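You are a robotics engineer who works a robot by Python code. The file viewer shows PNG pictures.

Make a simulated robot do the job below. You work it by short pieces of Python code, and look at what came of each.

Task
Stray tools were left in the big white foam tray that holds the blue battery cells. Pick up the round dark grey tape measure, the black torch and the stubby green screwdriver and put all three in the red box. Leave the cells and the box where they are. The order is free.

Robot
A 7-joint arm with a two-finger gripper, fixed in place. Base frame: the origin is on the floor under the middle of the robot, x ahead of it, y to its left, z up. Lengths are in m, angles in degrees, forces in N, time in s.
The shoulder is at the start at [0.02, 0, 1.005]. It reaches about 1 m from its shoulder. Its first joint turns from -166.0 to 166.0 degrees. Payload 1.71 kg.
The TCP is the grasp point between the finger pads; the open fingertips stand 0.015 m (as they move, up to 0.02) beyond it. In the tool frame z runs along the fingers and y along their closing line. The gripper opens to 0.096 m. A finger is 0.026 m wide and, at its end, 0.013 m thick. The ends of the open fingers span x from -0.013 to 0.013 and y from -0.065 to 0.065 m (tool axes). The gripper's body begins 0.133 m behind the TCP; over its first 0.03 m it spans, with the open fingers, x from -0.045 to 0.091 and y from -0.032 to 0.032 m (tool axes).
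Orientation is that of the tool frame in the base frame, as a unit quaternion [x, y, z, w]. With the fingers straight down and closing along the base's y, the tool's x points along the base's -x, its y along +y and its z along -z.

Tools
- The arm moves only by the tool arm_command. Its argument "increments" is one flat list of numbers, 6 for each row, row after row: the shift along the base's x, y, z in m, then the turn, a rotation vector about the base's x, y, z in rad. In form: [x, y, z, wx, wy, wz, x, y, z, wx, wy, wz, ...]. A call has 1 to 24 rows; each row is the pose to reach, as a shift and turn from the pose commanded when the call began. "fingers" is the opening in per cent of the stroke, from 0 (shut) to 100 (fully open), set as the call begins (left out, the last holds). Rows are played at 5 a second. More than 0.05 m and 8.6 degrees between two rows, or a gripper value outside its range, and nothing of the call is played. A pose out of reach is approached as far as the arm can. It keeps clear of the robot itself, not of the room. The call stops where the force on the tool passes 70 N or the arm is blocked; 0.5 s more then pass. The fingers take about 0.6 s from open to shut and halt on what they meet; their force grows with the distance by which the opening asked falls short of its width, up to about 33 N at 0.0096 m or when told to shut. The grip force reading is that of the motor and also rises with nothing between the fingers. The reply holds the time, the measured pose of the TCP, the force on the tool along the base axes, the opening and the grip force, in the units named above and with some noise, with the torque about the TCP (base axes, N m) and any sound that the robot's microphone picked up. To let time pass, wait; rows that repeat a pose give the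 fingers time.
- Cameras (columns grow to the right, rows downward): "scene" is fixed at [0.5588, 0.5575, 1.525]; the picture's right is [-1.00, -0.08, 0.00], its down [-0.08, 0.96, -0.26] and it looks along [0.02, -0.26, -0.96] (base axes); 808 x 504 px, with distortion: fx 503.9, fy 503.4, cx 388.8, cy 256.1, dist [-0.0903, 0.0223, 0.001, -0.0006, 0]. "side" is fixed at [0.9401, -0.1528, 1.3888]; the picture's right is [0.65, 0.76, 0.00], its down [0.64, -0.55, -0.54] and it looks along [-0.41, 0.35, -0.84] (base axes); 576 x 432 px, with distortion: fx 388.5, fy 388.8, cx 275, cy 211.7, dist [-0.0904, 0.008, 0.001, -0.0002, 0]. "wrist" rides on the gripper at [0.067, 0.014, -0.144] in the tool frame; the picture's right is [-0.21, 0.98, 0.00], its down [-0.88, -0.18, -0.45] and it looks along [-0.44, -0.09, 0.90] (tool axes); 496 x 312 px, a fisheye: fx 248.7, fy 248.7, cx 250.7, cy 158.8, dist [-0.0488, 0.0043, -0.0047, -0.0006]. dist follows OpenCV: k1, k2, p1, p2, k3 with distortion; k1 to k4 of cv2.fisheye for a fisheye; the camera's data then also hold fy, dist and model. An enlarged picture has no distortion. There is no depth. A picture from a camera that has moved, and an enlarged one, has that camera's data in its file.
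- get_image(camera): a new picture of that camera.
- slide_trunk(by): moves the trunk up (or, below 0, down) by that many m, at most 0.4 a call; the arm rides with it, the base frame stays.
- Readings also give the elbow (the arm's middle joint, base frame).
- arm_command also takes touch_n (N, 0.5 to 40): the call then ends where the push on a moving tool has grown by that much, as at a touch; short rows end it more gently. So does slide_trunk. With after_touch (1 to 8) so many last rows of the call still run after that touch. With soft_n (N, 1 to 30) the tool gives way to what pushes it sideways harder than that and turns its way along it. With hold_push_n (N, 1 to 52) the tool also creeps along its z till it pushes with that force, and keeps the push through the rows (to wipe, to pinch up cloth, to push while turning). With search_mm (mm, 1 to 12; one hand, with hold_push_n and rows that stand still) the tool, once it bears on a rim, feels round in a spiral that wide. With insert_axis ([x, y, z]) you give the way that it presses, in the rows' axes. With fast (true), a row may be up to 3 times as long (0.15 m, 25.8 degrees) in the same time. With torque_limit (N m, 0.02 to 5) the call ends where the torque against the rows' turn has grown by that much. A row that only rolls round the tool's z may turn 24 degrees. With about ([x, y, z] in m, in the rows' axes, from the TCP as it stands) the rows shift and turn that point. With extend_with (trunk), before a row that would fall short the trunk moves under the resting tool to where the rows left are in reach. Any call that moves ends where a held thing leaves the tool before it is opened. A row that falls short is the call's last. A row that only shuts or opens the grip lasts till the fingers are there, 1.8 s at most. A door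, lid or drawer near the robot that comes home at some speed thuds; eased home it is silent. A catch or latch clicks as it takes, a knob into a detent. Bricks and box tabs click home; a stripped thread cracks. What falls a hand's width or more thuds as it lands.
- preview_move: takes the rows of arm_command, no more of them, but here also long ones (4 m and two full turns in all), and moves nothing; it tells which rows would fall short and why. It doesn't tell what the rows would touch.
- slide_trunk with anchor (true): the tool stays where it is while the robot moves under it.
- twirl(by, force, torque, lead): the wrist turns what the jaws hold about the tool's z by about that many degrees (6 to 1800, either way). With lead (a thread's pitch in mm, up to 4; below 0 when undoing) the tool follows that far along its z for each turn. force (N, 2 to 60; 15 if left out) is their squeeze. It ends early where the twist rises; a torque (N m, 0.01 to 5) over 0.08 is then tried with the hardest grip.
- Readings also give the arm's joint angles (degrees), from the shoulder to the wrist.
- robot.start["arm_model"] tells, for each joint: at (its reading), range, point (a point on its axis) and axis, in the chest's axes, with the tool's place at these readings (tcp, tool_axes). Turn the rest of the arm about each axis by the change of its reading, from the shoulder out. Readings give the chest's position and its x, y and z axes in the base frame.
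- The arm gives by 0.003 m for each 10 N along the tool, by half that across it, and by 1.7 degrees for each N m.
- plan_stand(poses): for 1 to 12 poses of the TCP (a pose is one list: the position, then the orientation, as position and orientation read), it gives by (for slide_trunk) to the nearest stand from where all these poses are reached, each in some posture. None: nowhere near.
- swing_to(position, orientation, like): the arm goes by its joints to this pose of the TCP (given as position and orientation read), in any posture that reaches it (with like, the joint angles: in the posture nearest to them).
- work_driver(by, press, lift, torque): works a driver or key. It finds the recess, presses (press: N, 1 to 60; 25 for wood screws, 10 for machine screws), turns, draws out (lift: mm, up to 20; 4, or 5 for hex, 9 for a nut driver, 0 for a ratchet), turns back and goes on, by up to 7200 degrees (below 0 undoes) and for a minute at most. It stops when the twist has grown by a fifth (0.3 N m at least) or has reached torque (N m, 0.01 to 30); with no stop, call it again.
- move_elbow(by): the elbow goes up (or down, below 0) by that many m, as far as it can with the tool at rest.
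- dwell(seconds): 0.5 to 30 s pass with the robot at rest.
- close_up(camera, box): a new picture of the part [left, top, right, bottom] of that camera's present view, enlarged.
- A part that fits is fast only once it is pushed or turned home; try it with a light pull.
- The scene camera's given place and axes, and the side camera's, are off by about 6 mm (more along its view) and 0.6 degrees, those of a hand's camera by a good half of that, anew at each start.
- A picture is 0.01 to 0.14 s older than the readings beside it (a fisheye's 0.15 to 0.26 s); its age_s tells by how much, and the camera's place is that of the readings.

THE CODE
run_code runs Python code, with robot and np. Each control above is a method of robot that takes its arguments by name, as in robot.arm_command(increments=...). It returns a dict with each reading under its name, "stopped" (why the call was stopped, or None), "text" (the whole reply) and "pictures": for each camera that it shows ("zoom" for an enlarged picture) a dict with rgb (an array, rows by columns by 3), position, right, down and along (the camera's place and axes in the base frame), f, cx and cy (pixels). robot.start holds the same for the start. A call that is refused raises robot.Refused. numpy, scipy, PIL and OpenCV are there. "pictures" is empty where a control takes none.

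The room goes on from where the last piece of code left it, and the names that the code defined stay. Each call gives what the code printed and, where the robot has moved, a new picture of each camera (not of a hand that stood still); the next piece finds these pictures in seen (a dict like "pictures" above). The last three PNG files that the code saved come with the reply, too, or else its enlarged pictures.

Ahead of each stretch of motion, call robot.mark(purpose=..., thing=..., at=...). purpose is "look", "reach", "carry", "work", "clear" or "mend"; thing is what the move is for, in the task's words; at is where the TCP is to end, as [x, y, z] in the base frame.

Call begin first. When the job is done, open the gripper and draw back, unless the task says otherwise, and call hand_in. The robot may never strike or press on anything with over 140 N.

Request:
begin()

```text
The code runs in /workdir/runs/start0.
time_s: 0.0
position: [0.5962, 0.063, 0.8906]
orientation: [0.0, 1.0, 0.0, -0.001]
ft_force: [-1.1, -0.3, 0.4]
moment: [-0.01, 0.02, 0.0]
grip_width: 0.0959
grasp_force: 0.2
joint angles: [-1.8, 34.7, 7.0, 89.5, -5.0, 55.2, 10.3]
elbow: [0.2782, 0.0118, 1.3134]
trunk travel left (down, up): [-0.085, 0.301]
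chest position: [0.0168, -0.001, 1.0056]
chest axes: [[0.9999, 0.0001, -0.0167], [-0.0001, 1.0, 0.0], [0.0167, 0.0, 0.9999]]
at 0 s; pictures: scene, wrist, side
```

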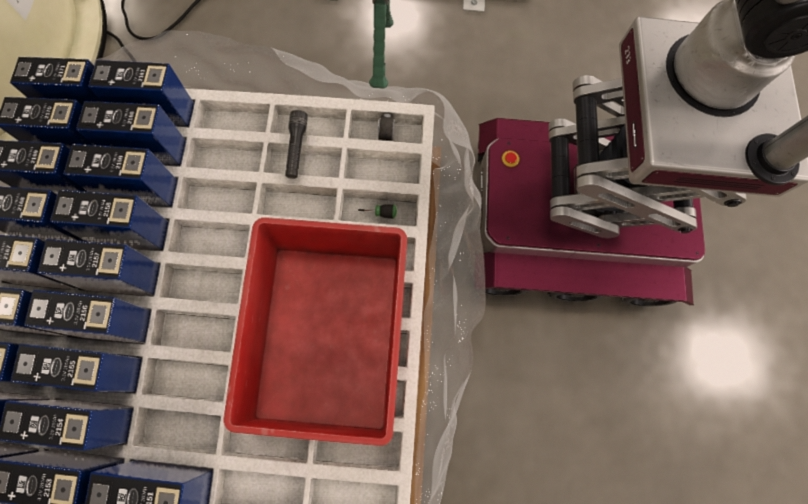

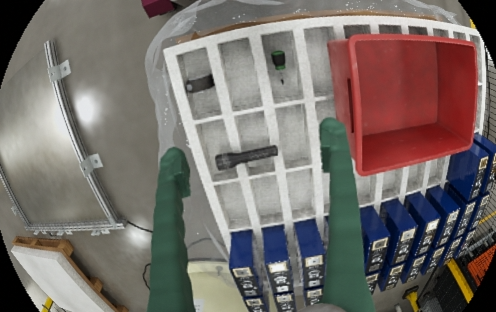

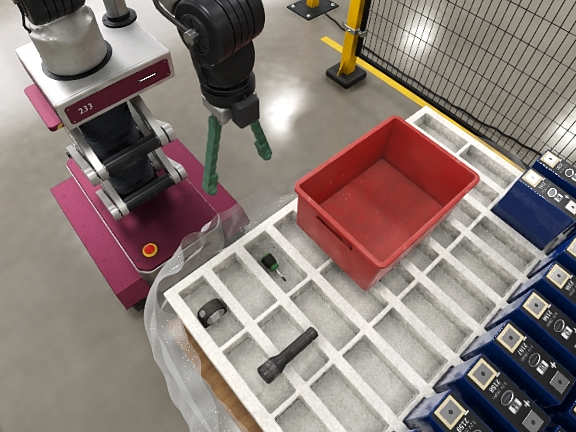

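```python
from PIL import Image
import cv2, json
print({k:(v if k not in('pictures','text') else '...') for k,v in robot.start.items()})
P0=robot.start['pictures']
for c,p in P0.items(): print(c,{k:v for k,v in p.items() if k!='rgb'})
Z={}
def zoom(name,cam,box):
    r=robot.close_up(camera=cam,box=box)
    p=r['pictures']['zoom']; Z[name]=p
    print(name,p['rgb'].shape,{k:v for k,v in p.items() if k!='rgb'})
    Image.fromarray(p['rgb']).save(name+'.png')
    return p
zoom('sc1','scene',[265,85,445,235]);zoom('si1','side',[170,235,350,400]);zoom('w1','wrist',[160,20,340,190])
```

```text
{'stopped': None, 'text': '...', 'time_s': 0.0, 'position': [0.5962, 0.063, 0.8906], 'orientation': [0.0, 1.0, 0.0, -0.001], 'ft_force': [-1.1, -0.3, 0.4], 'moment': [-0.01, 0.02, 0.0], 'grip_width': 0.0959, 'grasp_force': 0.2, 'joint angles': [-1.8, 34.7, 7.0, 89.5, -5.0, 55.2, 10.3], 'elbow': [0.2782, 0.0118, 1.3134], 'trunk travel left (down, up)': [-0.085, 0.301], 'chest position': [0.0168, -0.001, 1.0056], 'chest axes': [[0.9999, 0.0001, -0.0167], [-0.0001, 1.0, 0.0], [0.0167, 0.0, 0.9999]], 'pictures': '...', 'arm_model': {'at': [-1.75, 34.67, 6.97, 89.52, -4.98, 55.24, 10.29], 'range': [[-164.0, 164.0], [-84.0, 118.0], [-147.0, 147.0], [2.0, 147.0], [-164.0, 164.0], [-115.0, 115.0], [-172.0, 172.0]], 'point': [[0.0061, 0.0, -0.1689], [0.0032, 0.0, 0.0005], [0.0702, 0.0021, 0.1009], [0.2582, 0.0126, 0.3141], [0.3685, 0.029, 0.2876], [0.5581, 0.0626, 0.1628], [0.5604, 0.0626, 0.0928]], 'axis': [[0.0167, 0.0, -0.9999], [-0.0306, 0.9995, -0.0005], [0.5547, 0.0174, 0.8318], [-0.1313, 0.9891, 0.0669], [0.8263, 0.1464, -0.5439], [-0.1784, 0.9839, -0.0061], [0.0321, -0.0003, -0.9995]], 'slides': [False, False, False, False, False, False, False], 'tcp': [0.5664, 0.0626, -0.0941], 'tool_axes':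 [[-0.9995, 0.0002, -0.0321], [0.0002, 1.0, -0.0003], [0.0321, -0.0003, -0.9995]]}}
scene {'position': array([0.5588, 0.5575, 1.525 ]), 'right': array([-0.9967, -0.0806,  0.    ]), 'down': array([-0.0777,  0.9617, -0.2628]), 'along': array([ 0.0212, -0.2619, -0.9648]), 'f': 503.9, 'cx': 388.8, 'cy': 256.1, 'fy': 503.4, 'dist': array([-0.0903,  0.0223,  0.001 , -0.0006,  0.    ]), 'model': 'radial', 'age_s': 0.045}
wrist {'position': array([0.5292, 0.0786, 1.0349]), 'right': array([ 0.2068,  0.9784, -0.0024]), 'down': array([ 0.8771, -0.1843,  0.4435]), 'along': array([ 0.4334, -0.0938, -0.8963]), 'f': 248.7, 'cx': 250.7, 'cy': 158.8, 'fy': 248.7, 'dist': array([-0.0488,  0.0043, -0.0047, -0.0006]), 'model': 'fisheye', 'age_s': 0.246}
side {'position': array([ 0.9401, -0.1528,  1.3888]), 'right': array([0.6476, 0.762 , 0.    ]), 'down': array([ 0.6434, -0.5468, -0.5358]), 'along': array([-0.4082,  0.347 , -0.8444]), 'f': 388.5, 'cx': 275.0, 'cy': 211.7, 'fy': 388.8, 'dist': array([-0.0904,  0.008 ,  0.001 , -0.0002,  0.    ]), 'model': 'radial', 'age_s': 0.038}
sc1 (507, 808, 3) {'position': array([0.5588, 0.5575, 1.525 ]), 'right': array([-0.9967, -0.0806,  0.    ]), 'down': array([-0.0777,  0.9617, -0.2628]), 'along': array([ 0.0212, -0.2619, -0.9648]), 'f': 1668.7, 'cx': 517.9, 'cy': 576.6, 'age_s': 0.045}
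si1 (435, 576, 3) {'position': array([ 0.9401, -0.1528,  1.3888]), 'right': array([0.6476, 0.762 , 0.    ]), 'down': array([ 0.6434, -0.5468, -0.5358]), 'along': array([-0.4082,  0.347 , -0.8444]), 'f': 994.2, 'cx': 327.7, 'cy': -59.6, 'age_s': 0.038}
w1 (496, 496, 3) {'position': array([0.5292, 0.0786, 1.0349]), 'right': array([ 0.2068,  0.9784, -0.0024]), 'down': array([ 0.8771, -0.1843,  0.4435]), 'along': array([ 0.4334, -0.0938, -0.8963]), 'f': 563.7, 'cx': 250.0, 'cy': 401.7, 'age_s': 0.246}
at 0 s; pictures: sc1.png, si1.png, w1.png
```

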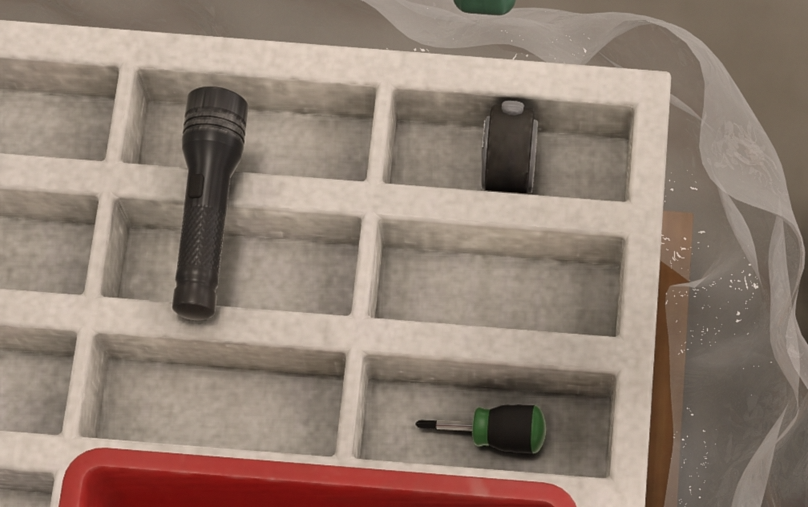

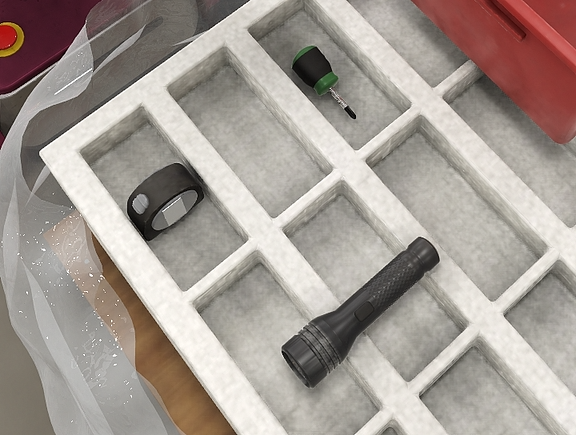

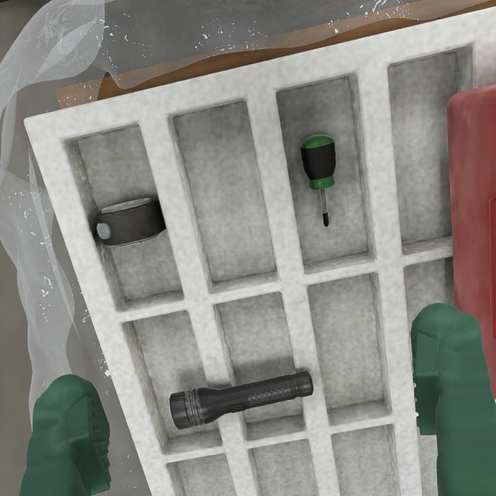

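```python
def ray(p,u,v):
    x=(u-p['cx'])/p['f']; y=(v-p['cy'])/p.get('fy',p['f'])
    if 'dist' in p and p.get('dist') is not None:
        K=np.array([[p['f'],0,p['cx']],[0,p['fy'],p['cy']],[0,0,1.]])
        pt=np.array([[[u,v]]],float)
        if p['model']=='fisheye': x,y=cv2.fisheye.undistortPoints(pt,K,np.array(p['dist'],float))[0,0]
        else: x,y=cv2.undistortPoints(pt,K,np.array(p['dist'],float))[0,0]
    d=x*np.array(p['right'])+y*np.array(p['down'])+np.array(p['along'])
    return np.array(p['position'],float),d/np.linalg.norm(d)
def tri(*obs):
    A=np.zeros((3,3));b=np.zeros(3);R=[]
    for p,u,v in obs:
        o,d=ray(p,u,v);M=np.eye(3)-np.outer(d,d);A+=M;b+=M@o;R.append((o,M))
    X=np.linalg.solve(A,b)
    return X,[round(float(np.linalg.norm(M@(X-o))),4) for o,M in R]
def onz(p,u,v,z):
    o,d=ray(p,u,v);return o+d*(z-o[2])/d[2]
def proj(p,X):
    d=np.array(X,float)-p['position']
    c=np.array([d@p['right'],d@p['down'],d@p['along']])
    if 'dist' in p and p.get('dist') is not None:
        K=np.array([[p['f'],0,p['cx']],[0,p['fy'],p['cy']],[0,0,1.]])
        if p['model']=='fisheye': return cv2.fisheye.projectPoints(c.reshape(1,1,3),np.zeros(3),np.zeros(3),K,np.array(p['dist'],float))[0][0,0]
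        return cv2.projectPoints(c.reshape(1,1,3),np.zeros(3),np.zeros(3),K,np.array(p['dist'],float))[0][0,0]
    return np.array([p['cx']+p['f']*c[0]/c[2],p['cy']+p['f']*c[1]/c[2]])
np.set_printoptions(precision=4,suppress=True)
a,b,c=Z['sc1'],Z['si1'],Z['w1']
pts={'corner':[(670,72),(41,150),(24,118)],
'sd_tip':[(417,425),(354,117),(326,226)],
'sd_handle':[(510,429),(313,67),(318,159)],
'tape_btn':[(513,106),(140,203),(103,230)],
'torch_head':[(216,108),(308,358),(188,408)],
'torch_tail':[(194,301),(420,254),(303,381)],
'p1_a':[(636,103),(79,152),(62,139)],
'p1_b':[(628,202),(138,103),(139,122)],
'p1_c':[(382,182),(249,239),(184,297)],
'p1_d':[(393,86),(184,292),(118,311)],
'p3_a':[(618,372),(246,28),(275,91)],
'p3_b':[(610,478),None,(358,72)],
'p3_c':[(354,457),(411,105),(373,259)],
'p3_d':[(363,352),(355,152),(304,274)],
}
for k,v in pts.items():
    obs=[(p,*uv) for p,uv in zip((a,b,c),v) if uv]
    print(k,*tri(*obs), '| sc+w',tri(obs[0],obs[-1])[0],'| si+w',tri(obs[-2],obs[-1])[0])
zoom('sc2','scene',[345,95,435,155]);zoom('si2','side',[175,280,250,340]);zoom('w2','wrist',[170,55,235,115])
```

```text
corner [ 0.4885 -0.1358  0.4344] [0.0136, 0.0077, 0.0087] | sc+w [ 0.492  -0.1269  0.446 ] | si+w [ 0.4778 -0.1391  0.4213]
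sd_tip [0.6527 0.1381 0.3882] [0.0134, 0.008, 0.006] | sc+w [0.6583 0.1382 0.3733] | si+w [0.6459 0.1366 0.388 ]
sd_handle [0.5837 0.1391 0.3997] [0.0149, 0.0082, 0.0073] | sc+w [0.5879 0.1395 0.3864] | si+w [0.5758 0.1378 0.3974]
tape_btn [ 0.6012 -0.0922  0.4431] [0.0137, 0.0078, 0.0078] | sc+w [ 0.6055 -0.0961  0.4279] | si+w [ 0.5931 -0.094   0.4352]
torch_head [ 0.8135 -0.0603  0.4534] [0.0137, 0.0061, 0.0103] | sc+w [ 0.8207 -0.0637  0.4406] | si+w [ 0.8079 -0.0596  0.4412]
torch_tail [0.8117 0.0801 0.4398] [0.0147, 0.0082, 0.0077] | sc+w [0.822  0.078  0.4213] | si+w [0.8043 0.0799 0.4358]
p1_a [ 0.5128 -0.1082  0.4317] [0.0125, 0.0068, 0.0087] | sc+w [ 0.5155 -0.1007  0.4421] | si+w [ 0.5029 -0.1105  0.4177]
p1_b [ 0.512  -0.0305  0.4322] [0.0148, 0.0116, 0.0068] | sc+w [ 0.5161 -0.0267  0.4304] | si+w [ 0.5028 -0.0325  0.4255]
p1_c [ 0.6915 -0.0321  0.4245] [0.0145, 0.0073, 0.0085] | sc+w [ 0.6987 -0.0376  0.4033] | si+w [ 0.6838 -0.0329  0.4173]
p1_d [ 0.6913 -0.109   0.4268] [0.0142, 0.007, 0.0089] | sc+w [ 0.699  -0.1179  0.4025] | si+w [ 0.6837 -0.1103  0.4178]
p3_a [0.5134 0.1041 0.4349] [0.0119, 0.0074, 0.0059] | sc+w [0.5161 0.1058 0.4304] | si+w [0.5063 0.1034 0.4306]
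p3_b [0.5167 0.1842 0.4289] [0.0084, 0.0084] | sc+w [0.5167 0.1842 0.4289] | si+w [0.5167 0.1842 0.4289]
p3_c [0.691  0.1798 0.4252] [0.0129, 0.0066, 0.0067] | sc+w [0.6969 0.1798 0.4105] | si+w [0.6843 0.1789 0.4238]
p3_d [0.692  0.1027 0.4271] [0.0135, 0.0069, 0.0076] | sc+w [0.6976 0.1021 0.4141] | si+w [0.685  0.1026 0.4218]
sc2 (507, 808, 3) {'position': array([0.5588, 0.5575, 1.525 ]), 'right': array([-0.9967, -0.0806,  0.    ]), 'down': array([-0.0777,  0.9617, -0.2628]), 'along': array([ 0.0212, -0.2619, -0.9648]), 'f': 4155.7, 'cx': 393.5, 'cy': 1344.4, 'age_s': 0.045}
si2 (435, 576, 3) {'position': array([ 0.9401, -0.1528,  1.3888]), 'right': array([0.6476, 0.762 , 0.    ]), 'down': array([ 0.6434, -0.5468, -0.5358]), 'along': array([-0.4082,  0.347 , -0.8444]), 'f': 2736.9, 'cx': 733.6, 'cy': -481.9, 'age_s': 0.038}
w2 (496, 496, 3) {'position': array([0.5292, 0.0786, 1.0349]), 'right': array([ 0.2068,  0.9784, -0.0024]), 'down': array([ 0.8771, -0.1843,  0.4435]), 'along': array([ 0.4334, -0.0938, -0.8963]), 'f': 1649.6, 'cx': 601.6, 'cy': 781.7, 'age_s': 0.246}
at 0 s; pictures: sc2.png, si2.png, w2.png
```

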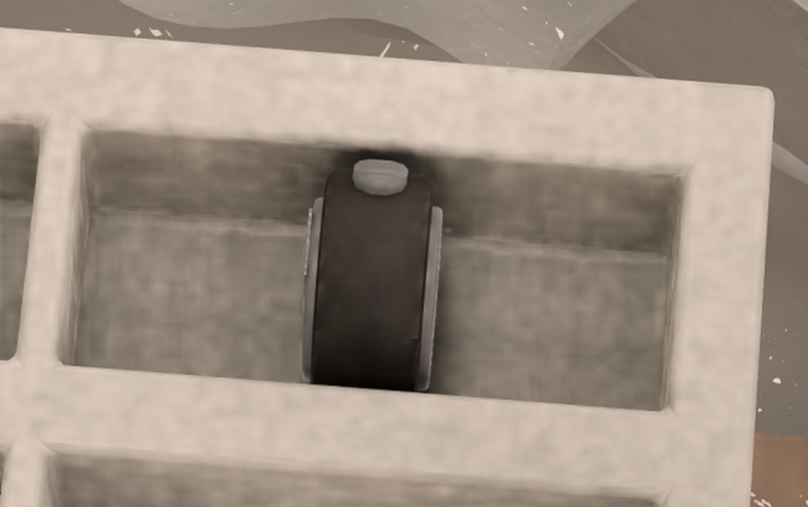

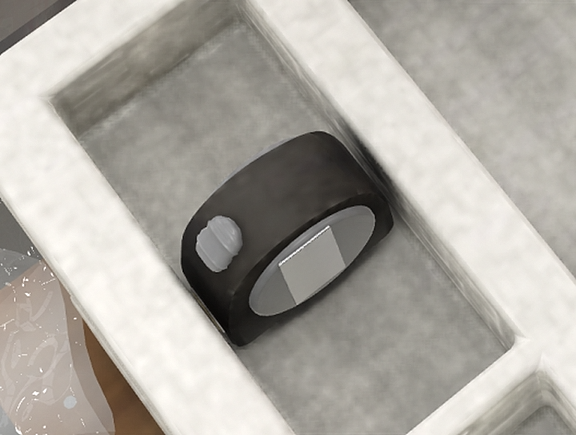

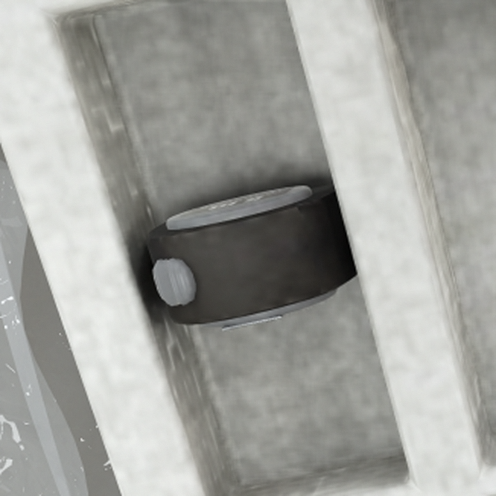

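```python
zoom('sc3','scene',[335,180,425,236]);zoom('si3','side',[235,225,320,295]);zoom('w3','wrist',[245,25,325,110])
```

```text
sc3 (507, 808, 3) {'position': array([0.5588, 0.5575, 1.525 ]), 'right': array([-0.9967, -0.0806,  0.    ]), 'down': array([-0.0777,  0.9617, -0.2628]), 'along': array([ 0.0212, -0.2619, -0.9648]), 'f': 4509.4, 'cx': 483.3, 'cy': 685.1, 'age_s': 0.045}
si3 (435, 576, 3) {'position': array([ 0.9401, -0.1528,  1.3888]), 'right': array([0.6476, 0.762 , 0.    ]), 'down': array([ 0.6434, -0.5468, -0.5358]), 'along': array([-0.4082,  0.347 , -0.8444]), 'f': 2403.8, 'cx': 272.4, 'cy': -82.4, 'age_s': 0.038}
w3 (496, 496, 3) {'position': array([0.5292, 0.0786, 1.0349]), 'right': array([ 0.2068,  0.9784, -0.0024]), 'down': array([ 0.8771, -0.1843,  0.4435]), 'along': array([ 0.4334, -0.0938, -0.8963]), 'f': 1141.8, 'cx': 61.7, 'cy': 723.0, 'age_s': 0.246}
at 0 s; pictures: sc3.png, si3.png, w3.png
```

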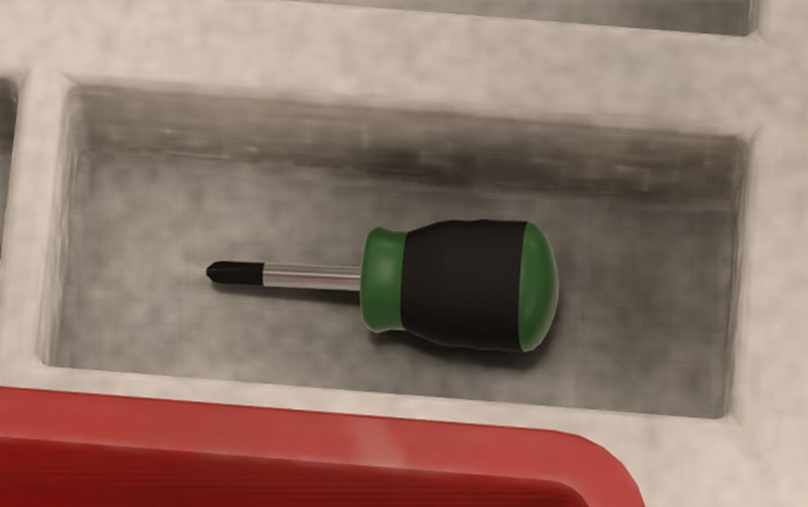

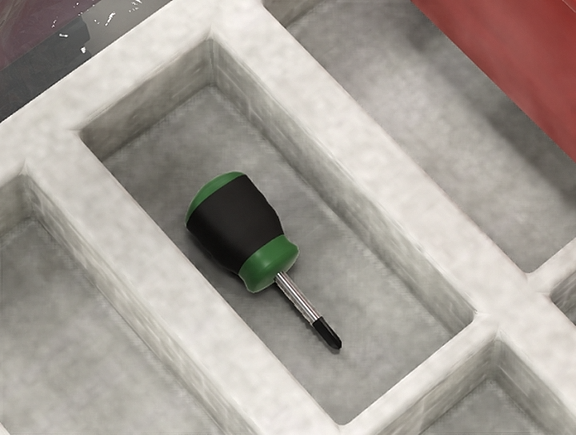

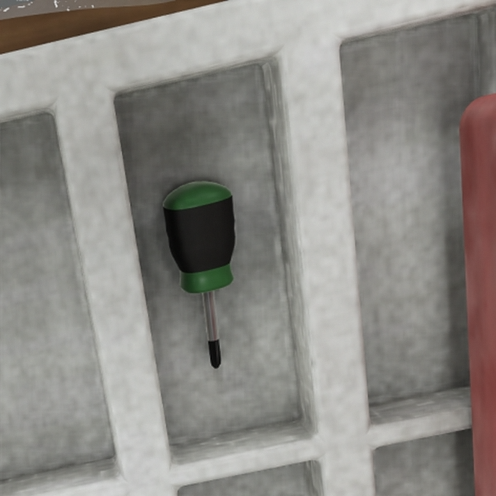

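```python
zoom('sc4','scene',[320,0,460,95]);zoom('si4','side',[170,85,310,205]);zoom('w4','wrist',[130,100,400,312])
```

```text
sc4 (507, 808, 3) {'position': array([0.5588, 0.5575, 1.525 ]), 'right': array([-0.9967, -0.0806,  0.    ]), 'down': array([-0.0777,  0.9617, -0.2628]), 'along': array([ 0.0212, -0.2619, -0.9648]), 'f': 2542.1, 'cx': 397.1, 'cy': 1328.5, 'age_s': 0.045}
si4 (435, 576, 3) {'position': array([ 0.9401, -0.1528,  1.3888]), 'right': array([0.6476, 0.762 , 0.    ]), 'down': array([ 0.6434, -0.5468, -0.5358]), 'along': array([-0.4082,  0.347 , -0.8444]), 'f': 1384.1, 'cx': 415.0, 'cy': 458.9, 'age_s': 0.038}
w4 (496, 496, 3) {'position': array([0.5292, 0.0786, 1.0349]), 'right': array([ 0.2068,  0.9784, -0.0024]), 'down': array([ 0.8771, -0.1843,  0.4435]), 'along': array([ 0.4334, -0.0938, -0.8963]), 'f': 326.2, 'cx': 211.8, 'cy': 148.4, 'age_s': 0.246}
at 0 s; pictures: sc4.png, si4.png, w4.png
```

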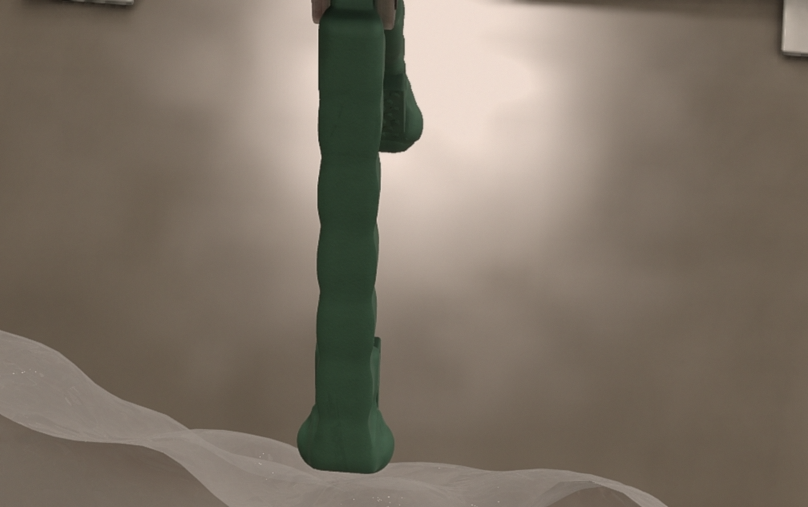

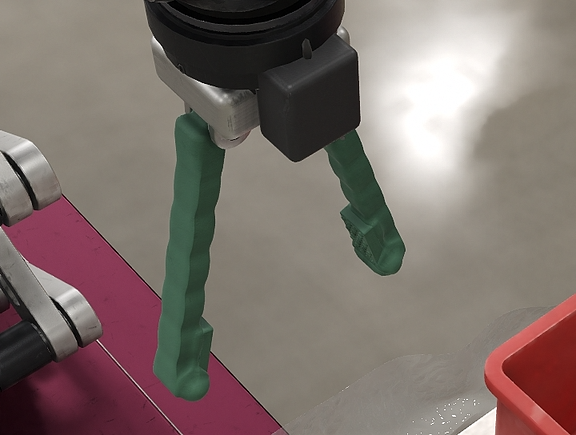

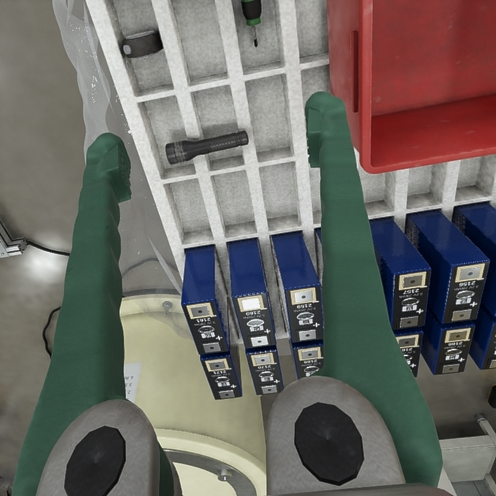

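```python
zoom('sc5','scene',[200,205,440,455]);zoom('si5','side',[280,105,495,300]);zoom('w5','wrist',[315,20,490,190])
```

```text
sc5 (507, 808, 3) {'position': array([0.5588, 0.5575, 1.525 ]), 'right': array([-0.9967, -0.0806,  0.    ]), 'down': array([-0.0777,  0.9617, -0.2628]), 'along': array([ 0.0212, -0.2619, -0.9648]), 'f': 997.4, 'cx': 543.9, 'cy': 102.7, 'age_s': 0.045}
si5 (435, 576, 3) {'position': array([ 0.9401, -0.1528,  1.3888]), 'right': array([0.6476, 0.762 , 0.    ]), 'down': array([ 0.6434, -0.5468, -0.5358]), 'along': array([-0.4082,  0.347 , -0.8444]), 'f': 835.9, 'cx': 36.4, 'cy': 238.7, 'age_s': 0.038}
w5 (496, 496, 3) {'position': array([0.5292, 0.0786, 1.0349]), 'right': array([ 0.2068,  0.9784, -0.0024]), 'down': array([ 0.8771, -0.1843,  0.4435]), 'along': array([ 0.4334, -0.0938, -0.8963]), 'f': 210.5, 'cx': 44.5, 'cy': 451.1, 'age_s': 0.246}
at 0 s; pictures: sc5.png, si5.png, w5.png
```

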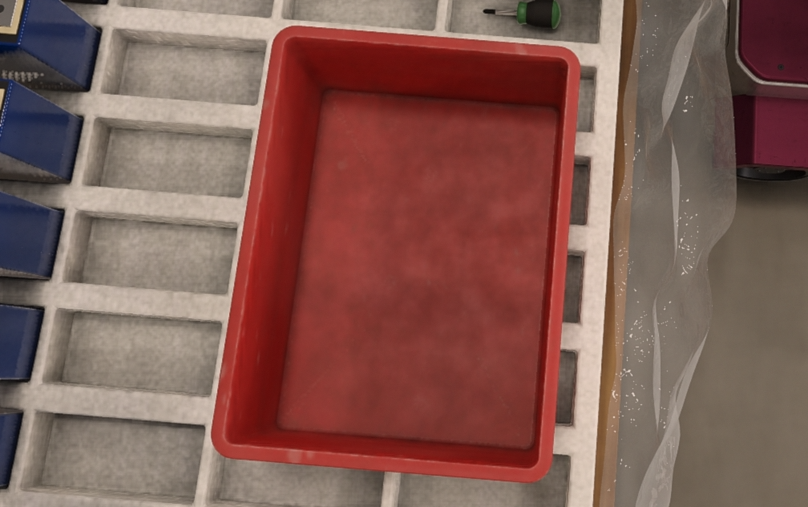

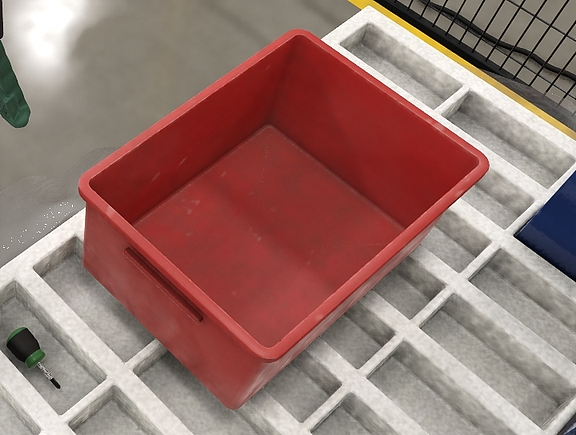

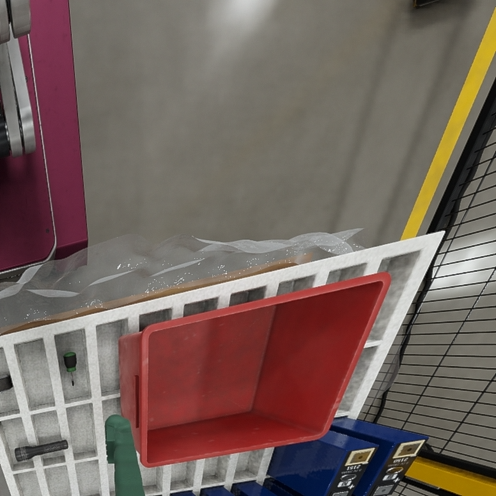

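```python
zoom('sc6','scene',[245,98,360,190]);zoom('si6','side',[215,300,345,410]);zoom('w6','wrist',[190,95,320,190])
```

```text
sc6 (507, 808, 3) {'position': array([0.5588, 0.5575, 1.525 ]), 'right': array([-0.9967, -0.0806,  0.    ]), 'down': array([-0.0777,  0.9617, -0.2628]), 'along': array([ 0.0212, -0.2619, -0.9648]), 'f': 2697.6, 'cx': 872.3, 'cy': 861.5, 'age_s': 0.045}
si6 (435, 576, 3) {'position': array([ 0.9401, -0.1528,  1.3888]), 'right': array([0.6476, 0.762 , 0.    ]), 'down': array([ 0.6434, -0.5468, -0.5358]), 'along': array([-0.4082,  0.347 , -0.8444]), 'f': 1472.6, 'cx': 268.1, 'cy': -335.9, 'age_s': 0.038}
w6 (496, 496, 3) {'position': array([0.5292, 0.0786, 1.0349]), 'right': array([ 0.2068,  0.9784, -0.0024]), 'down': array([ 0.8771, -0.1843,  0.4435]), 'along': array([ 0.4334, -0.0938, -0.8963]), 'f': 899.2, 'cx': 230.4, 'cy': 311.4, 'age_s': 0.246}
at 0 s; pictures: sc6.png, si6.png, w6.png
```

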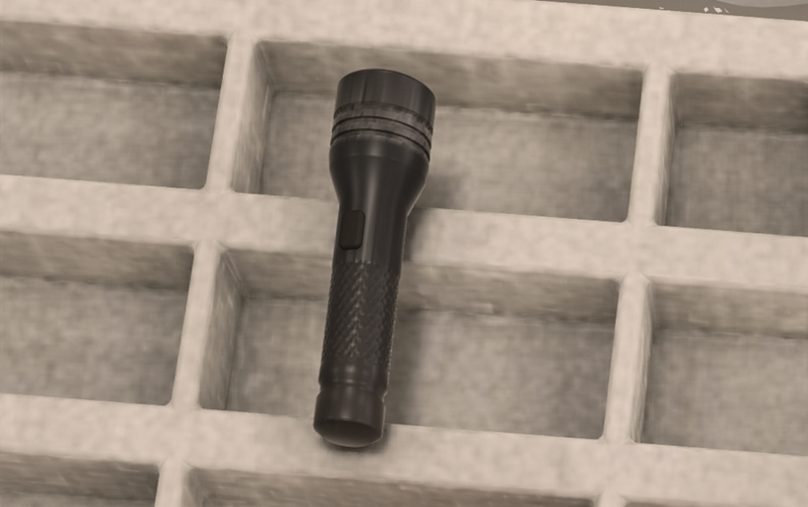

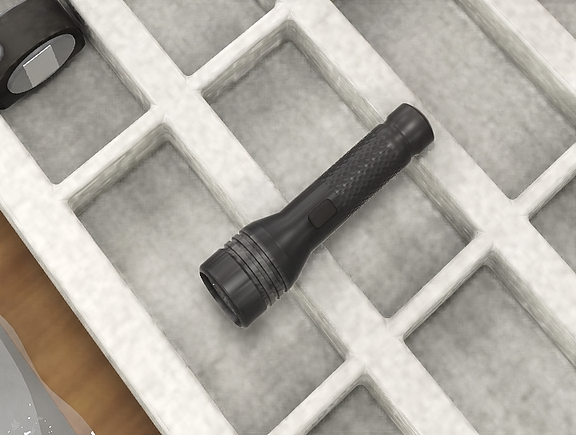

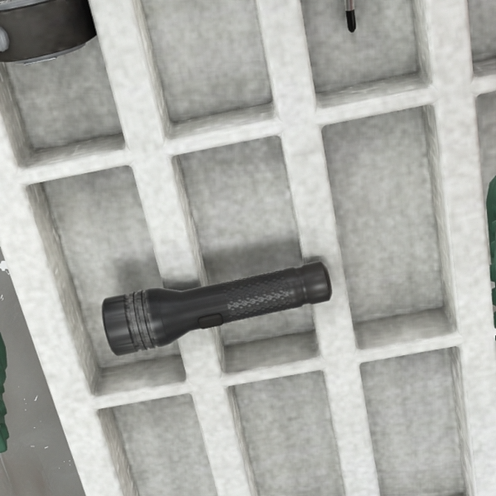

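```python
from scipy.optimize import least_squares
from scipy.spatial.transform import Rotation as Rot
def camof(n): return 'scene' if n.startswith('sc') else 'side' if n.startswith('si') else 'wrist'
OBS={
'T_corner':[('sc2',774,87),('si1',40,150),('w1',23,118)],
'sd_tip':[('sc3',206,271),('si3',340,348),('w3',216,368)],
'sd_band':[('sc3',263,273),('si3',317,320),('w3',214,341)],
'tape_btn':[('sc2',380,176),('si2',218,243),('w2',173,282)],
'T_p1a':[('sc2',686,172),('si2',51,98),('w2',54,14)],
'T_p1b':[('sc2',666,412),('si1',138,103),('w1',139,122)],
'T_p1c':[('sc2',58,364),('si2',516,341),('w6',127,148)],
'T_p1d':[('sc2',82,127),('si6',54,185),('w6',21,168)],
'T_p3a':[('sc3',751,135),('si3',78,131),('w3',113,93)],
'T_p3b':[('sc3',727,418),('si3',211,37),('w3',278,57)],
'T_p3c':[('sc3',41,364),('si3',475,320),('w3',317,435)],
'T_p3d':[('sc3',70,84),('si3',342,426),('w3',171,463)],
'T_q1a':[('sc6',643,69),('si6',163,122),('w6',24,185)],
'T_q1b':[('sc6',627,222),('si1',256,249),('w6',131,164)],
'T_q2a':[('sc6',621,279),('si6',200,92),('w6',172,155)],
'T_q2b':[('sc6',603,440),('si6',292,18),('w6',281,134)],
'T_q2c':[('sc6',198,407),('si6',478,234),('w6',320,356)],
'T_q2d':[('sc6',221,247),('si6',387,318),('w6',225,373)],
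'T_q1c':[('sc6',230,191),('si6',348,355),('w6',187,379)],
'B_p3b':[('si3',214,85),('w3',263,66)],
'B_p3a':[('sc3',733,208),('w3',117,98)],
'B_p1d':[('sc2',93,207),('w6',36,150)],
'B_p1a':[('sc2',670,255),('w2',100,22)],
'R_box1':[('sc5',571,53),('si5',85,184),('w5',144,329)],
'R_box2':[('sc5',284,35),('si5',270,355),('w5',144,463)],
'R_box3':[('sc5',221,447),('si5',484,163),('w5',325,435)],
'R_box4':[('sc5',542,473),('si5',298,32),('w5',387,275)],
'box_floor4':[('sc5',531,446),('si5',268,125),('w5',275,306)],
}
# correct correspondences: q1a is the corner at low x, low y of the pocket under the torch head
OBS['T_q1a']=[('sc6',643,69),('si6',66,200),('w6',24,185)]
OBS['T_q1b']=[('sc6',627,222),('si6',163,122),('w6',131,164)]
CAMS=['scene','side','wrist']
SIG={'scene':(np.radians(.6),.006),'side':(np.radians(.6),.006),'wrist':(np.radians(.35),.0035)}
def corr(p,e):
    M=np.c_[p['right'],p['down'],p['along']]
    q=dict(p);M2=M@Rot.from_rotvec(e[:3]).as_matrix()
    q['right'],q['down'],q['along']=M2.T;q['position']=p['position']+M@e[3:]
    return q
E={c:np.zeros(6) for c in CAMS}
def C(n): return corr(Z[n],E[camof(n)])
def ba(verbose=True):
    global E,X
    names=list(OBS)
    x0=np.r_[np.concatenate([E[c] for c in CAMS]),0.43,np.concatenate([tri(*[(C(n),u,v) for n,u,v in OBS[k]])[0] for k in names])]
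    def res(x,lab=None):
        r=[];cache={}
        for i,c in enumerate(CAMS):
            e=x[6*i:6*i+6];r+=list(e[:3]/SIG[c][0])+list(e[3:]/SIG[c][1]/np.array([1,1,1.5]))
        for j,k in enumerate(names):
            P=x[19+3*j:22+3*j]
            for n,u,v in OBS[k]:
                if n not in cache:
                    i=CAMS.index(camof(n));cache[n]=corr(Z[n],x[6*i:6*i+6])
                p=cache[n];dist=(P-p['position'])@p['along']
                er=(proj(p,P)-[u,v])/p['f']*dist
                s=np.hypot(0.0007,1.5/p['f']*dist)
                r+=list(er/s)
                if lab is not None and np.abs(er/s).max()>2: lab.append((k,n,er.round(4)))
            if k.startswith('T_'): r.append((P[2]-x[18])/0.001)
        return np.array(r)
    s=least_squares(res,x0,loss='soft_l1',f_scale=2,x_scale=0.01)
    E={c:s.x[6*i:6*i+6] for i,c in enumerate(CAMS)}
    X={k:s.x[19+3*j:22+3*j] for j,k in enumerate(names)}
    cov=np.linalg.inv(s.jac.T@s.jac);sd=np.sqrt(np.diag(cov))
    lab=[];res(s.x,lab)
    print('cost',s.cost,'top',s.x[18],sd[18],lab)
    for c in CAMS: print(c,np.degrees(E[c][:3]),E[c][3:])
    if verbose:
        for j,k in enumerate(names): print(k,X[k],sd[19+3*j:22+3*j])
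ba()
# fingertip check
for n in('sc4','si4','w4'):
    for s in(-1,1): print(n,s,proj(Z[n],[0.5962,0.063+s*0.057,0.8906-0.015]),proj(C(n),[0.5962,0.063+s*0.057,0.8906-0.015]))
```

```text
cost 26.669673590869117 top 0.41845167442389375 0.009244844092786376 [('T_p1b', 'si1', array([0.0055, 0.0011]))]
scene [-0.152   0.7103  0.1485] [ 0.0012  0.0017 -0.0015]
side [-0.1624  0.4512 -0.3295] [-0.0034  0.0004  0.0058]
wrist [-0.0113  0.0602 -0.1195] [ 0.0004  0.0016 -0.    ]
T_corner [ 0.4821 -0.1386  0.4187] [0.0045 0.0053 0.0093]
sd_tip [0.6507 0.1403 0.3789] [0.0042 0.0042 0.0098]
sd_band [0.6353 0.1407 0.3819] [0.0042 0.0042 0.0098]
tape_btn [ 0.5978 -0.0921  0.4316] [0.0042 0.0048 0.0092]
T_p1a [ 0.5074 -0.1078  0.4183] [0.0044 0.005  0.0093]
T_p1b [ 0.5079 -0.0292  0.4184] [0.0043 0.0046 0.0093]
T_p1c [ 0.6886 -0.0307  0.418 ] [0.0043 0.0045 0.0093]
T_p1d [ 0.6883 -0.1083  0.4185] [0.0044 0.005  0.0093]
T_p3a [0.5084 0.1065 0.4189] [0.0042 0.0041 0.0093]
T_p3b [0.5096 0.1844 0.4185] [0.0042 0.0041 0.0093]
T_p3c [0.6886 0.1833 0.4179] [0.0043 0.0041 0.0093]
T_p3d [0.6882 0.1058 0.4186] [0.0043 0.0041 0.0093]
T_q1a [ 0.7006 -0.1086  0.4186] [0.0045 0.005  0.0093]
T_q1b [ 0.701  -0.0308  0.4182] [0.0044 0.0045 0.0093]
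T_q2a [ 0.7009 -0.0012  0.4185] [0.0044 0.0044 0.0093]
T_q2b [0.7016 0.0773 0.4183] [0.0043 0.0042 0.0093]
T_q2c [0.8819 0.0756 0.4184] [0.0054 0.0043 0.0093]
T_q2d [ 0.8815 -0.0013  0.4191] [0.0054 0.0046 0.0093]
T_q1c [ 0.8815 -0.0316  0.4183] [0.0054 0.0047 0.0093]
B_p3b [0.5104 0.1844 0.3731] [0.0044 0.0044 0.0109]
B_p3a [0.5098 0.1101 0.3764] [0.0043 0.0042 0.0101]
B_p1d [ 0.687  -0.1041  0.3803] [0.0046 0.0057 0.0113]
B_p1a [ 0.51   -0.1053  0.3748] [0.0045 0.0056 0.0114]
R_box1 [0.543  0.2595 0.6036] [0.004  0.0041 0.0076]
R_box2 [0.8239 0.262  0.6009] [0.0047 0.0042 0.0074]
R_box3 [0.8237 0.643  0.6043] [0.0052 0.0068 0.008 ]
R_box4 [0.5418 0.6438 0.6011] [0.0045 0.0067 0.0081]
box_floor4 [0.5533 0.6338 0.4299] [0.0048 0.0071 0.0104]
sc4 -1 [420.7311 134.0805] [382.0066 122.5977]
sc4 1 [390.199  461.6634] [352.1874 450.0437]
si4 -1 [191.142  385.9905] [185.9169 379.1305]
si4 1 [384.2775 261.2216] [381.4309 254.4789]
w4 -1 [108.0864 151.1325] [107.0619 147.9064]
w4 1 [318.1351 110.4959] [317.1251 107.5392]
at 0 s; pictures: none, as the robot has not moved
```

```python
def T(*o): return tri(*[(C(n),u,v) for n,u,v in o])
print('torch head',T(('sc6',385,108),('si6',240,280),('w6',123,323)),'tail',T(('sc6',349,420),('si6',411,128),('w6',316,282)),'switch',T(('sc6',350,228),('si6',323,212),('w6',210,321)))
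for uv in[(306,300),(438,300),(313,210),(442,210),(303,378),(432,385)]: print('tape',onz(C('sc2'),*uv,0.412))
print('sd',T(('sc3',462,286),('si3',235,222),('w3',200,232)))
def ori(yaw,lean=0,ldir=0):
    # fingers down, turned by yaw about base z from the start, then fingertips leaned by lean towards azimuth ldir
    R0=Rot.from_quat([0,1,0,0]);d=np.radians(ldir)
    ax=np.array([np.sin(d),-np.cos(d),0])
    return Rot.from_rotvec(ax*np.radians(lean))*Rot.from_euler('z',yaw,degrees=True)*R0
print(ori(-90,20,90).as_matrix())
cands={'tape':([0.598,-0.069,0.41],ori(-90,20,90)),
'tape_put':([0.635,0.45,0.46],ori(-105,20,75)),
'tape_put2':([0.625,0.44,0.46],ori(-90,20,90)),
'torch20':([0.815,0.025,0.437],ori(-90,20,0)),
'torch25':([0.815,0.025,0.437],ori(-90,25,0)),
'torch30':([0.815,0.025,0.437],ori(-90,30,0)),
'torch_put':([0.71,0.385,0.45],ori(-65,25,25)),
'torch_put20':([0.70,0.385,0.45],ori(-65,20,25)),
'sd':([0.582,0.143,0.395],ori(0)),
'sd_put':([0.625,0.345,0.445],ori(-90))}
for k,(p,R) in cands.items():
    r=robot.plan_stand(poses=[list(p)+list(R.as_quat())]);print(k,r['text'])
```

```text
torch head (array([ 0.8096, -0.0599,  0.4494]), [0.001, 0.0026, 0.0021]) tail (array([0.8101, 0.0837, 0.4359]), [0.0004, 0.0006, 0.0009]) switch (array([0.8153, 0.0034, 0.4581]), [0.0005, 0.0005, 0.0007])
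tape [ 0.6174 -0.0601  0.412 ]
tape [ 0.5783 -0.0633  0.412 ]
tape [ 0.6178 -0.0901  0.412 ]
tape [ 0.5792 -0.0933  0.412 ]
tape [ 0.6163 -0.0345  0.412 ]
tape [ 0.578  -0.0353  0.412 ]
sd (array([0.5793, 0.1415, 0.3889]), [0.0026, 0.002, 0.001])
[[-0.      1.      0.    ]
 [ 0.9397  0.      0.342 ]
 [ 0.342   0.     -0.9397]]
tape by: 0.0
tape_put by: None
tape_put2 by: None
torch20 by: None
torch25 by: None
torch30 by: None
torch_put by: None
torch_put20 by: None
sd by: 0.0
sd_put by: None
at 0 s; pictures: scene, wrist, side
```

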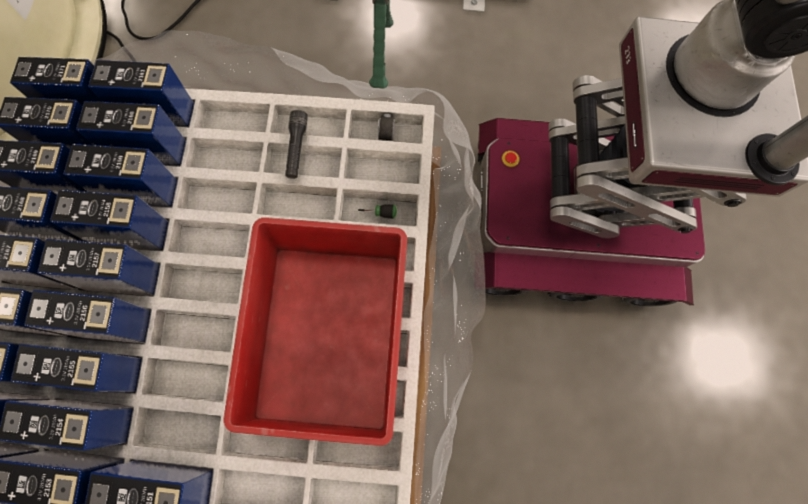

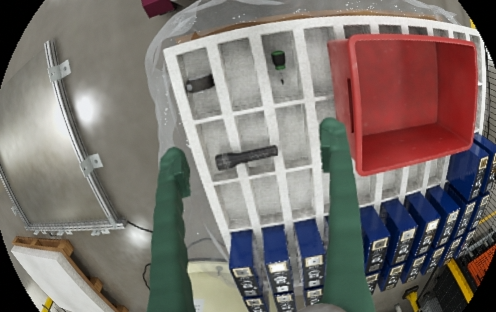

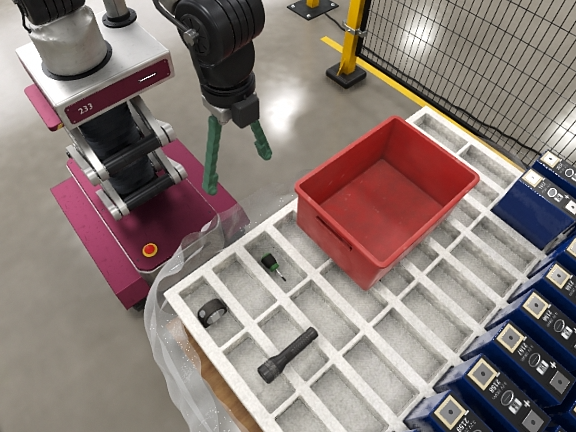

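```python
cur_p=np.array(robot.start['position']);cur_R=Rot.from_quat(robot.start['orientation'])
def inc(p,R): return list(np.array(p)-cur_p)+list((R*cur_R.inv()).as_rotvec())
for k,(p,R) in cands.items():
    r=robot.preview_move(increments=[float(x) for x in inc(p,R)]);print(k,r['text'])
AM=robot.start['arm_model']
def fk(q,chest=None,CA=None,allp=False):
    chest=np.array(robot.start['chest position']) if chest is None else np.array(chest)
    CA=np.array(robot.start['chest axes']).T if CA is None else np.array(CA).T
    R=np.eye(3);t=np.zeros(3);pts=[]
    for i in range(7):
        p=np.array(AM['point'][i]);a=np.array(AM['axis'][i]);a=a/np.linalg.norm(a)
        pts.append(chest+CA@(R@p+t))
        Ri=Rot.from_rotvec(a*np.radians(q[i]-AM['at'][i])).as_matrix()
        t=t+R@(p-Ri@p);R=R@Ri
    P=chest+CA@(R@np.array(AM['tcp'])+t);M=CA@R@np.array(AM['tool_axes']).T
    return (P,M,pts) if allp else (P,M)
print(fk(AM['at']))
for q4 in(2,10,15,20,25,30,40,50,60):
    q=list(AM['at']);q[3]=q4;P,M,pts=fk(q,allp=True);print(q4,np.linalg.norm(pts[5]-pts[1]))
```

```text
tape every row is in reach
tape_put would fall short: row 1 (row 1: the arm is stretched; short by 0.024 m and 4.0 degrees; the last pose is in reach with the trunk moved by -0.05 m; with extend_with the robot looks for a place from which the rows are in reach)
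tape_put2 would fall short: row 1 (row 1: the arm is stretched; short by 0.033 m and 5.0 degrees; the last pose is in reach with the trunk moved by -0.05 m; with extend_with the robot looks for a place from which the rows are in reach)
torch20 would fall short: row 1 (row 1: the arm is stretched; short by 0.051 m and 9.0 degrees; no clear posture reaches the last pose from here; with extend_with the robot looks for a place from which the rows are in reach)
torch25 would fall short: row 1 (row 1: the arm is stretched; short by 0.027 m and 5.0 degrees; the last pose is in reach with the trunk moved by -0.05 m; with extend_with the robot looks for a place from which the rows are in reach)
torch30 would fall short: row 1 (row 1: the arm is stretched; short by 0.007 m and 1.0 degrees; the last pose is in reach with the trunk moved by -0.05 m; with extend_with the robot looks for a place from which the rows are in reach)
torch_put would fall short: row 1 (row 1: the arm is stretched; short by 0.012 m and 1.0 degrees; the last pose is in reach with the trunk moved by -0.05 m; with extend_with the robot looks for a place from which the rows are in reach)
torch_put20 would fall short: row 1 (row 1: the arm is stretched; short by 0.023 m and 3.0 degrees; the last pose is in reach with the trunk moved by -0.05 m; with extend_with the robot looks for a place from which the rows are in reach)
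sd every row is in reach
sd_put would fall short: row 1 (row 1: the arm is stretched; short by 0.022 m and 4.0 degrees; the last pose is in reach with the trunk moved by -0.05 m; with extend_with the robot looks for a place from which the rows are in reach)
(array([0.5816, 0.0617, 0.9021]), array([[-0.9999,  0.0001,  0.0154],
       [ 0.0001,  1.    , -0.0003],
       [-0.0154, -0.0003, -0.9999]]))
2 0.7412165584996149
10 0.7439098762961175
15 0.7437668409461458
20 0.7422187558744027
25 0.7392686356446075
30 0.7349222264132033
40 0.7220771307031072
50 0.7037836674627815
60 0.6801848515931881
at 0 s; pictures: scene, wrist, side
```

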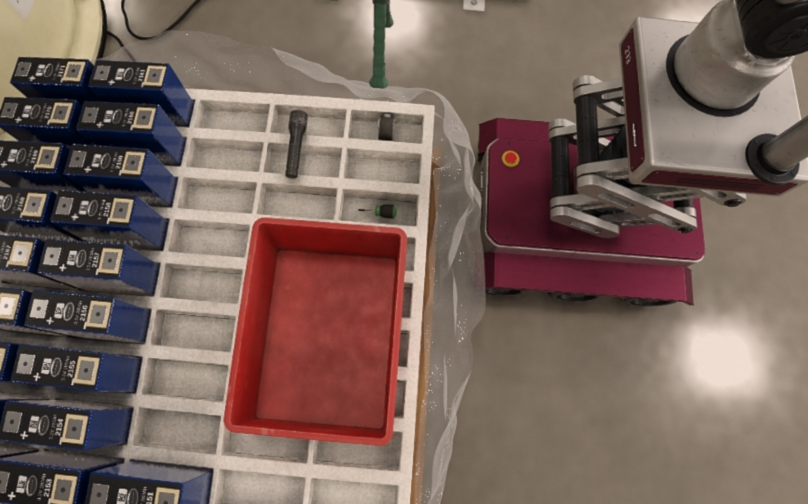

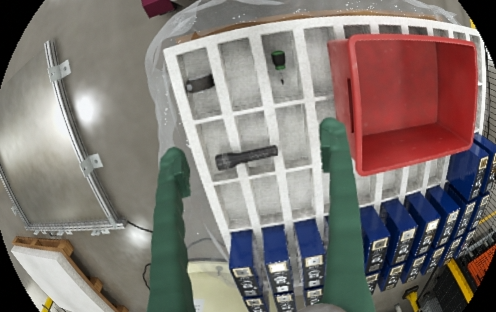

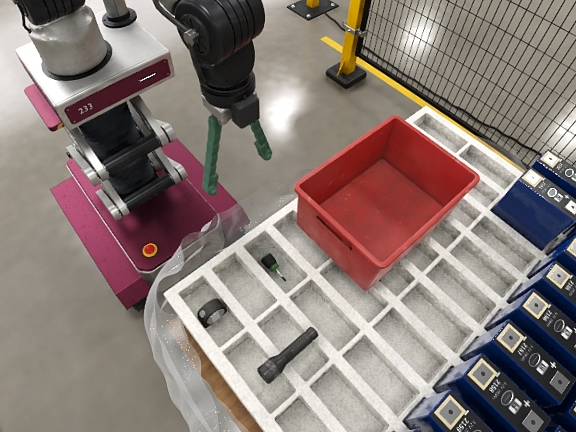

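```python
def upd(r,show=True):
    global cur_p,cur_R,last
    last=r;cur_p=np.array(r['position']);cur_R=Rot.from_quat(r['orientation'])
    if show: print(r['text'])
    return r
robot.mark(purpose='reach',thing='round dark grey tape measure',at=[0.598,-0.069,0.412])
upd(robot.slide_trunk(by=-0.08))
for k,(p,R) in cands.items():
    r=robot.preview_move(increments=[float(x) for x in inc(p,R)]);print(k,r['text'])
```

```text
time_s: 1.6
position: [0.5969, 0.0611, 0.8115]
orientation: [0.0, 1.0, 0.0, -0.001]
ft_force: [0.2, 0.3, 0.2]
moment: [-0.02, 0.01, 0.0]
grip_width: 0.0959
grasp_force: 0.1
joint angles: [-1.7, 34.8, 7.0, 89.2, -5.0, 55.4, 10.2]
elbow: [0.2828, 0.0144, 1.2349]
trunk travel left (down, up): [-0.005, 0.381]
chest position: [0.0154, -0.0013, 0.9252]
chest axes: [[0.9999, 0.0001, -0.0167], [-0.0001, 1.0, -0.0001], [0.0167, 0.0001, 0.9999]]
tape every row is in reach
tape_put every row is in reach
tape_put2 every row is in reach
torch20 every row is in reach
torch25 every row is in reach
torch30 every row is in reach
torch_put every row is in reach
torch_put20 every row is in reach
sd every row is in reach
sd_put every row is in reach
at 2 s; pictures: scene, wrist, side
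```

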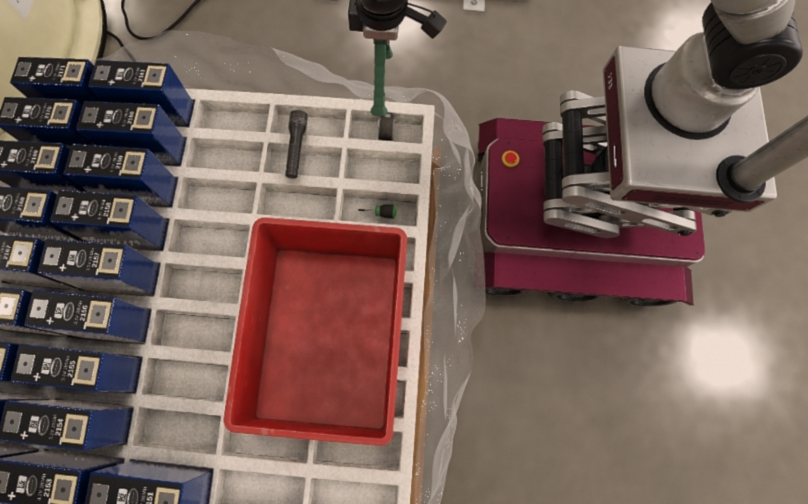

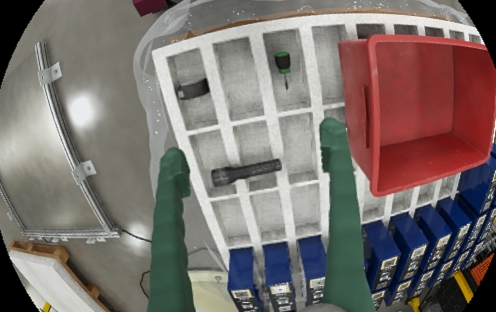

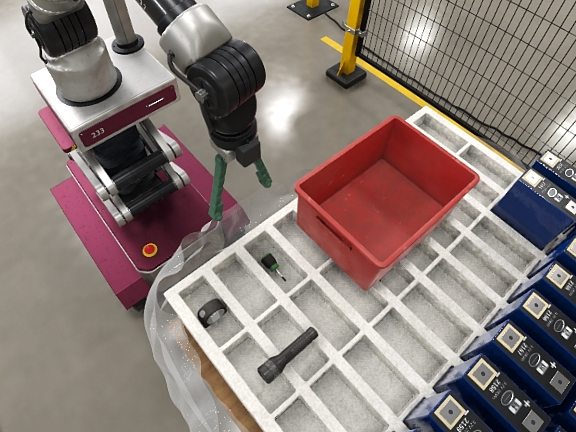

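```python
from scipy.spatial.transform import Slerp
from scipy.interpolate import BSpline
def plan(ctrl,R1,speed=0.2,rot=(0,1),n=None,p0=None,R0=None):
    # smooth B-spline through control points, eased timing; orientation turns over the share rot of the way
    p0=cur_p if p0 is None else p0;R0=cur_R if R0 is None else R0
    Cp=np.vstack([p0]+[np.array(c,float) for c in ctrl]);k=min(2,len(Cp)-1)
    kn=np.r_[[0]*k,np.linspace(0,1,len(Cp)-k+1),[1]*k]
    D=BSpline(kn,Cp,k)(np.linspace(0,1,400));S=np.r_[0,np.cumsum(np.linalg.norm(np.diff(D,axis=0),axis=1))]
    L=S[-1];sl=Slerp([0,1],Rot.concatenate([R0,R1]))
    n=n or max(3,int(np.ceil(L/speed*5*1.25)))
    while True:
        v=np.minimum(1,np.minimum((np.arange(n)+.6)/3,(n-np.arange(n)-.5)/3.5));s=np.cumsum(v)/v.sum()
        Ps=np.c_[[np.interp(s*L,S,D[:,i]) for i in range(3)]].T
        w=np.clip((s-rot[0])/(rot[1]-rot[0]),0,1);w=0.5*w+0.5*w*w*(3-2*w);Rs=sl(np.clip(w,0,1))
        dp=np.linalg.norm(np.diff(np.vstack([p0,Ps]),axis=0),axis=1).max()
        da=np.degrees(np.diff(np.r_[0,w]).max()*(R1*R0.inv()).magnitude())
        if dp<0.049 and da<8.4: break
        n+=1
    return Ps,Rs
def rows(Ps,Rs): return [float(x) for p,R in zip(Ps,Rs) for x in inc(p,R)]
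def go(ctrl,R1=None,speed=0.2,rot=(0,1),n=None,hold=0,**kw):
    Ps,Rs=plan(ctrl,cur_R if R1 is None else R1,speed,rot,n)
    I=rows(Ps,Rs);I=I+I[-6:]*hold
    assert len(I)<=144,len(I)/6
    pv=robot.preview_move(increments=I)['text']
    assert pv.startswith('every row'),pv
    r=robot.arm_command(increments=I,**kw);print('rows',len(I)//6);return upd(r)
zoom('w7','wrist',[150,15,350,200])
R_tape=ori(-90,15,90);g_tape=np.array([0.598,-0.068,0.412]);zt=R_tape.as_matrix()[:,2]
go([g_tape-zt*0.2,g_tape-zt*0.09],R_tape,fingers=80,rot=(0,0.9))
```

```text
w7 (496, 496, 3) {'position': array([0.5288, 0.0781, 0.9559]), 'right': array([ 0.2078,  0.9782, -0.001 ]), 'down': array([ 0.8763, -0.1858,  0.4447]), 'along': array([ 0.4347, -0.0933, -0.8957]), 'f': 492.8, 'cx': 249.9, 'cy': 382.1, 'age_s': 0.223}
rows 19
time_s: 6.5
position: [0.5948, -0.0912, 0.5008]
orientation: [0.701, 0.701, 0.091, -0.093]
ft_force: [-1.0, 1.0, -0.1]
moment: [-0.02, -0.01, -0.01]
grip_width: 0.0766
grasp_force: 0.2
joint angles: [14.5, 68.7, -1.6, 82.6, 28.7, 35.4, 50.2]
elbow: [0.3969, -0.0975, 1.0362]
joints allow a turn about the tool's z of: [140.0, -280.0]
trunk travel left (down, up): [-0.005, 0.381]
chest position: [0.0154, -0.0014, 0.9252]
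chest axes: [[0.9999, 0.0001, -0.0167], [-0.0001, 1.0, 0.0], [0.0167, 0.0, 0.9999]]
at 7 s; pictures: scene, wrist, side, w7.png
```

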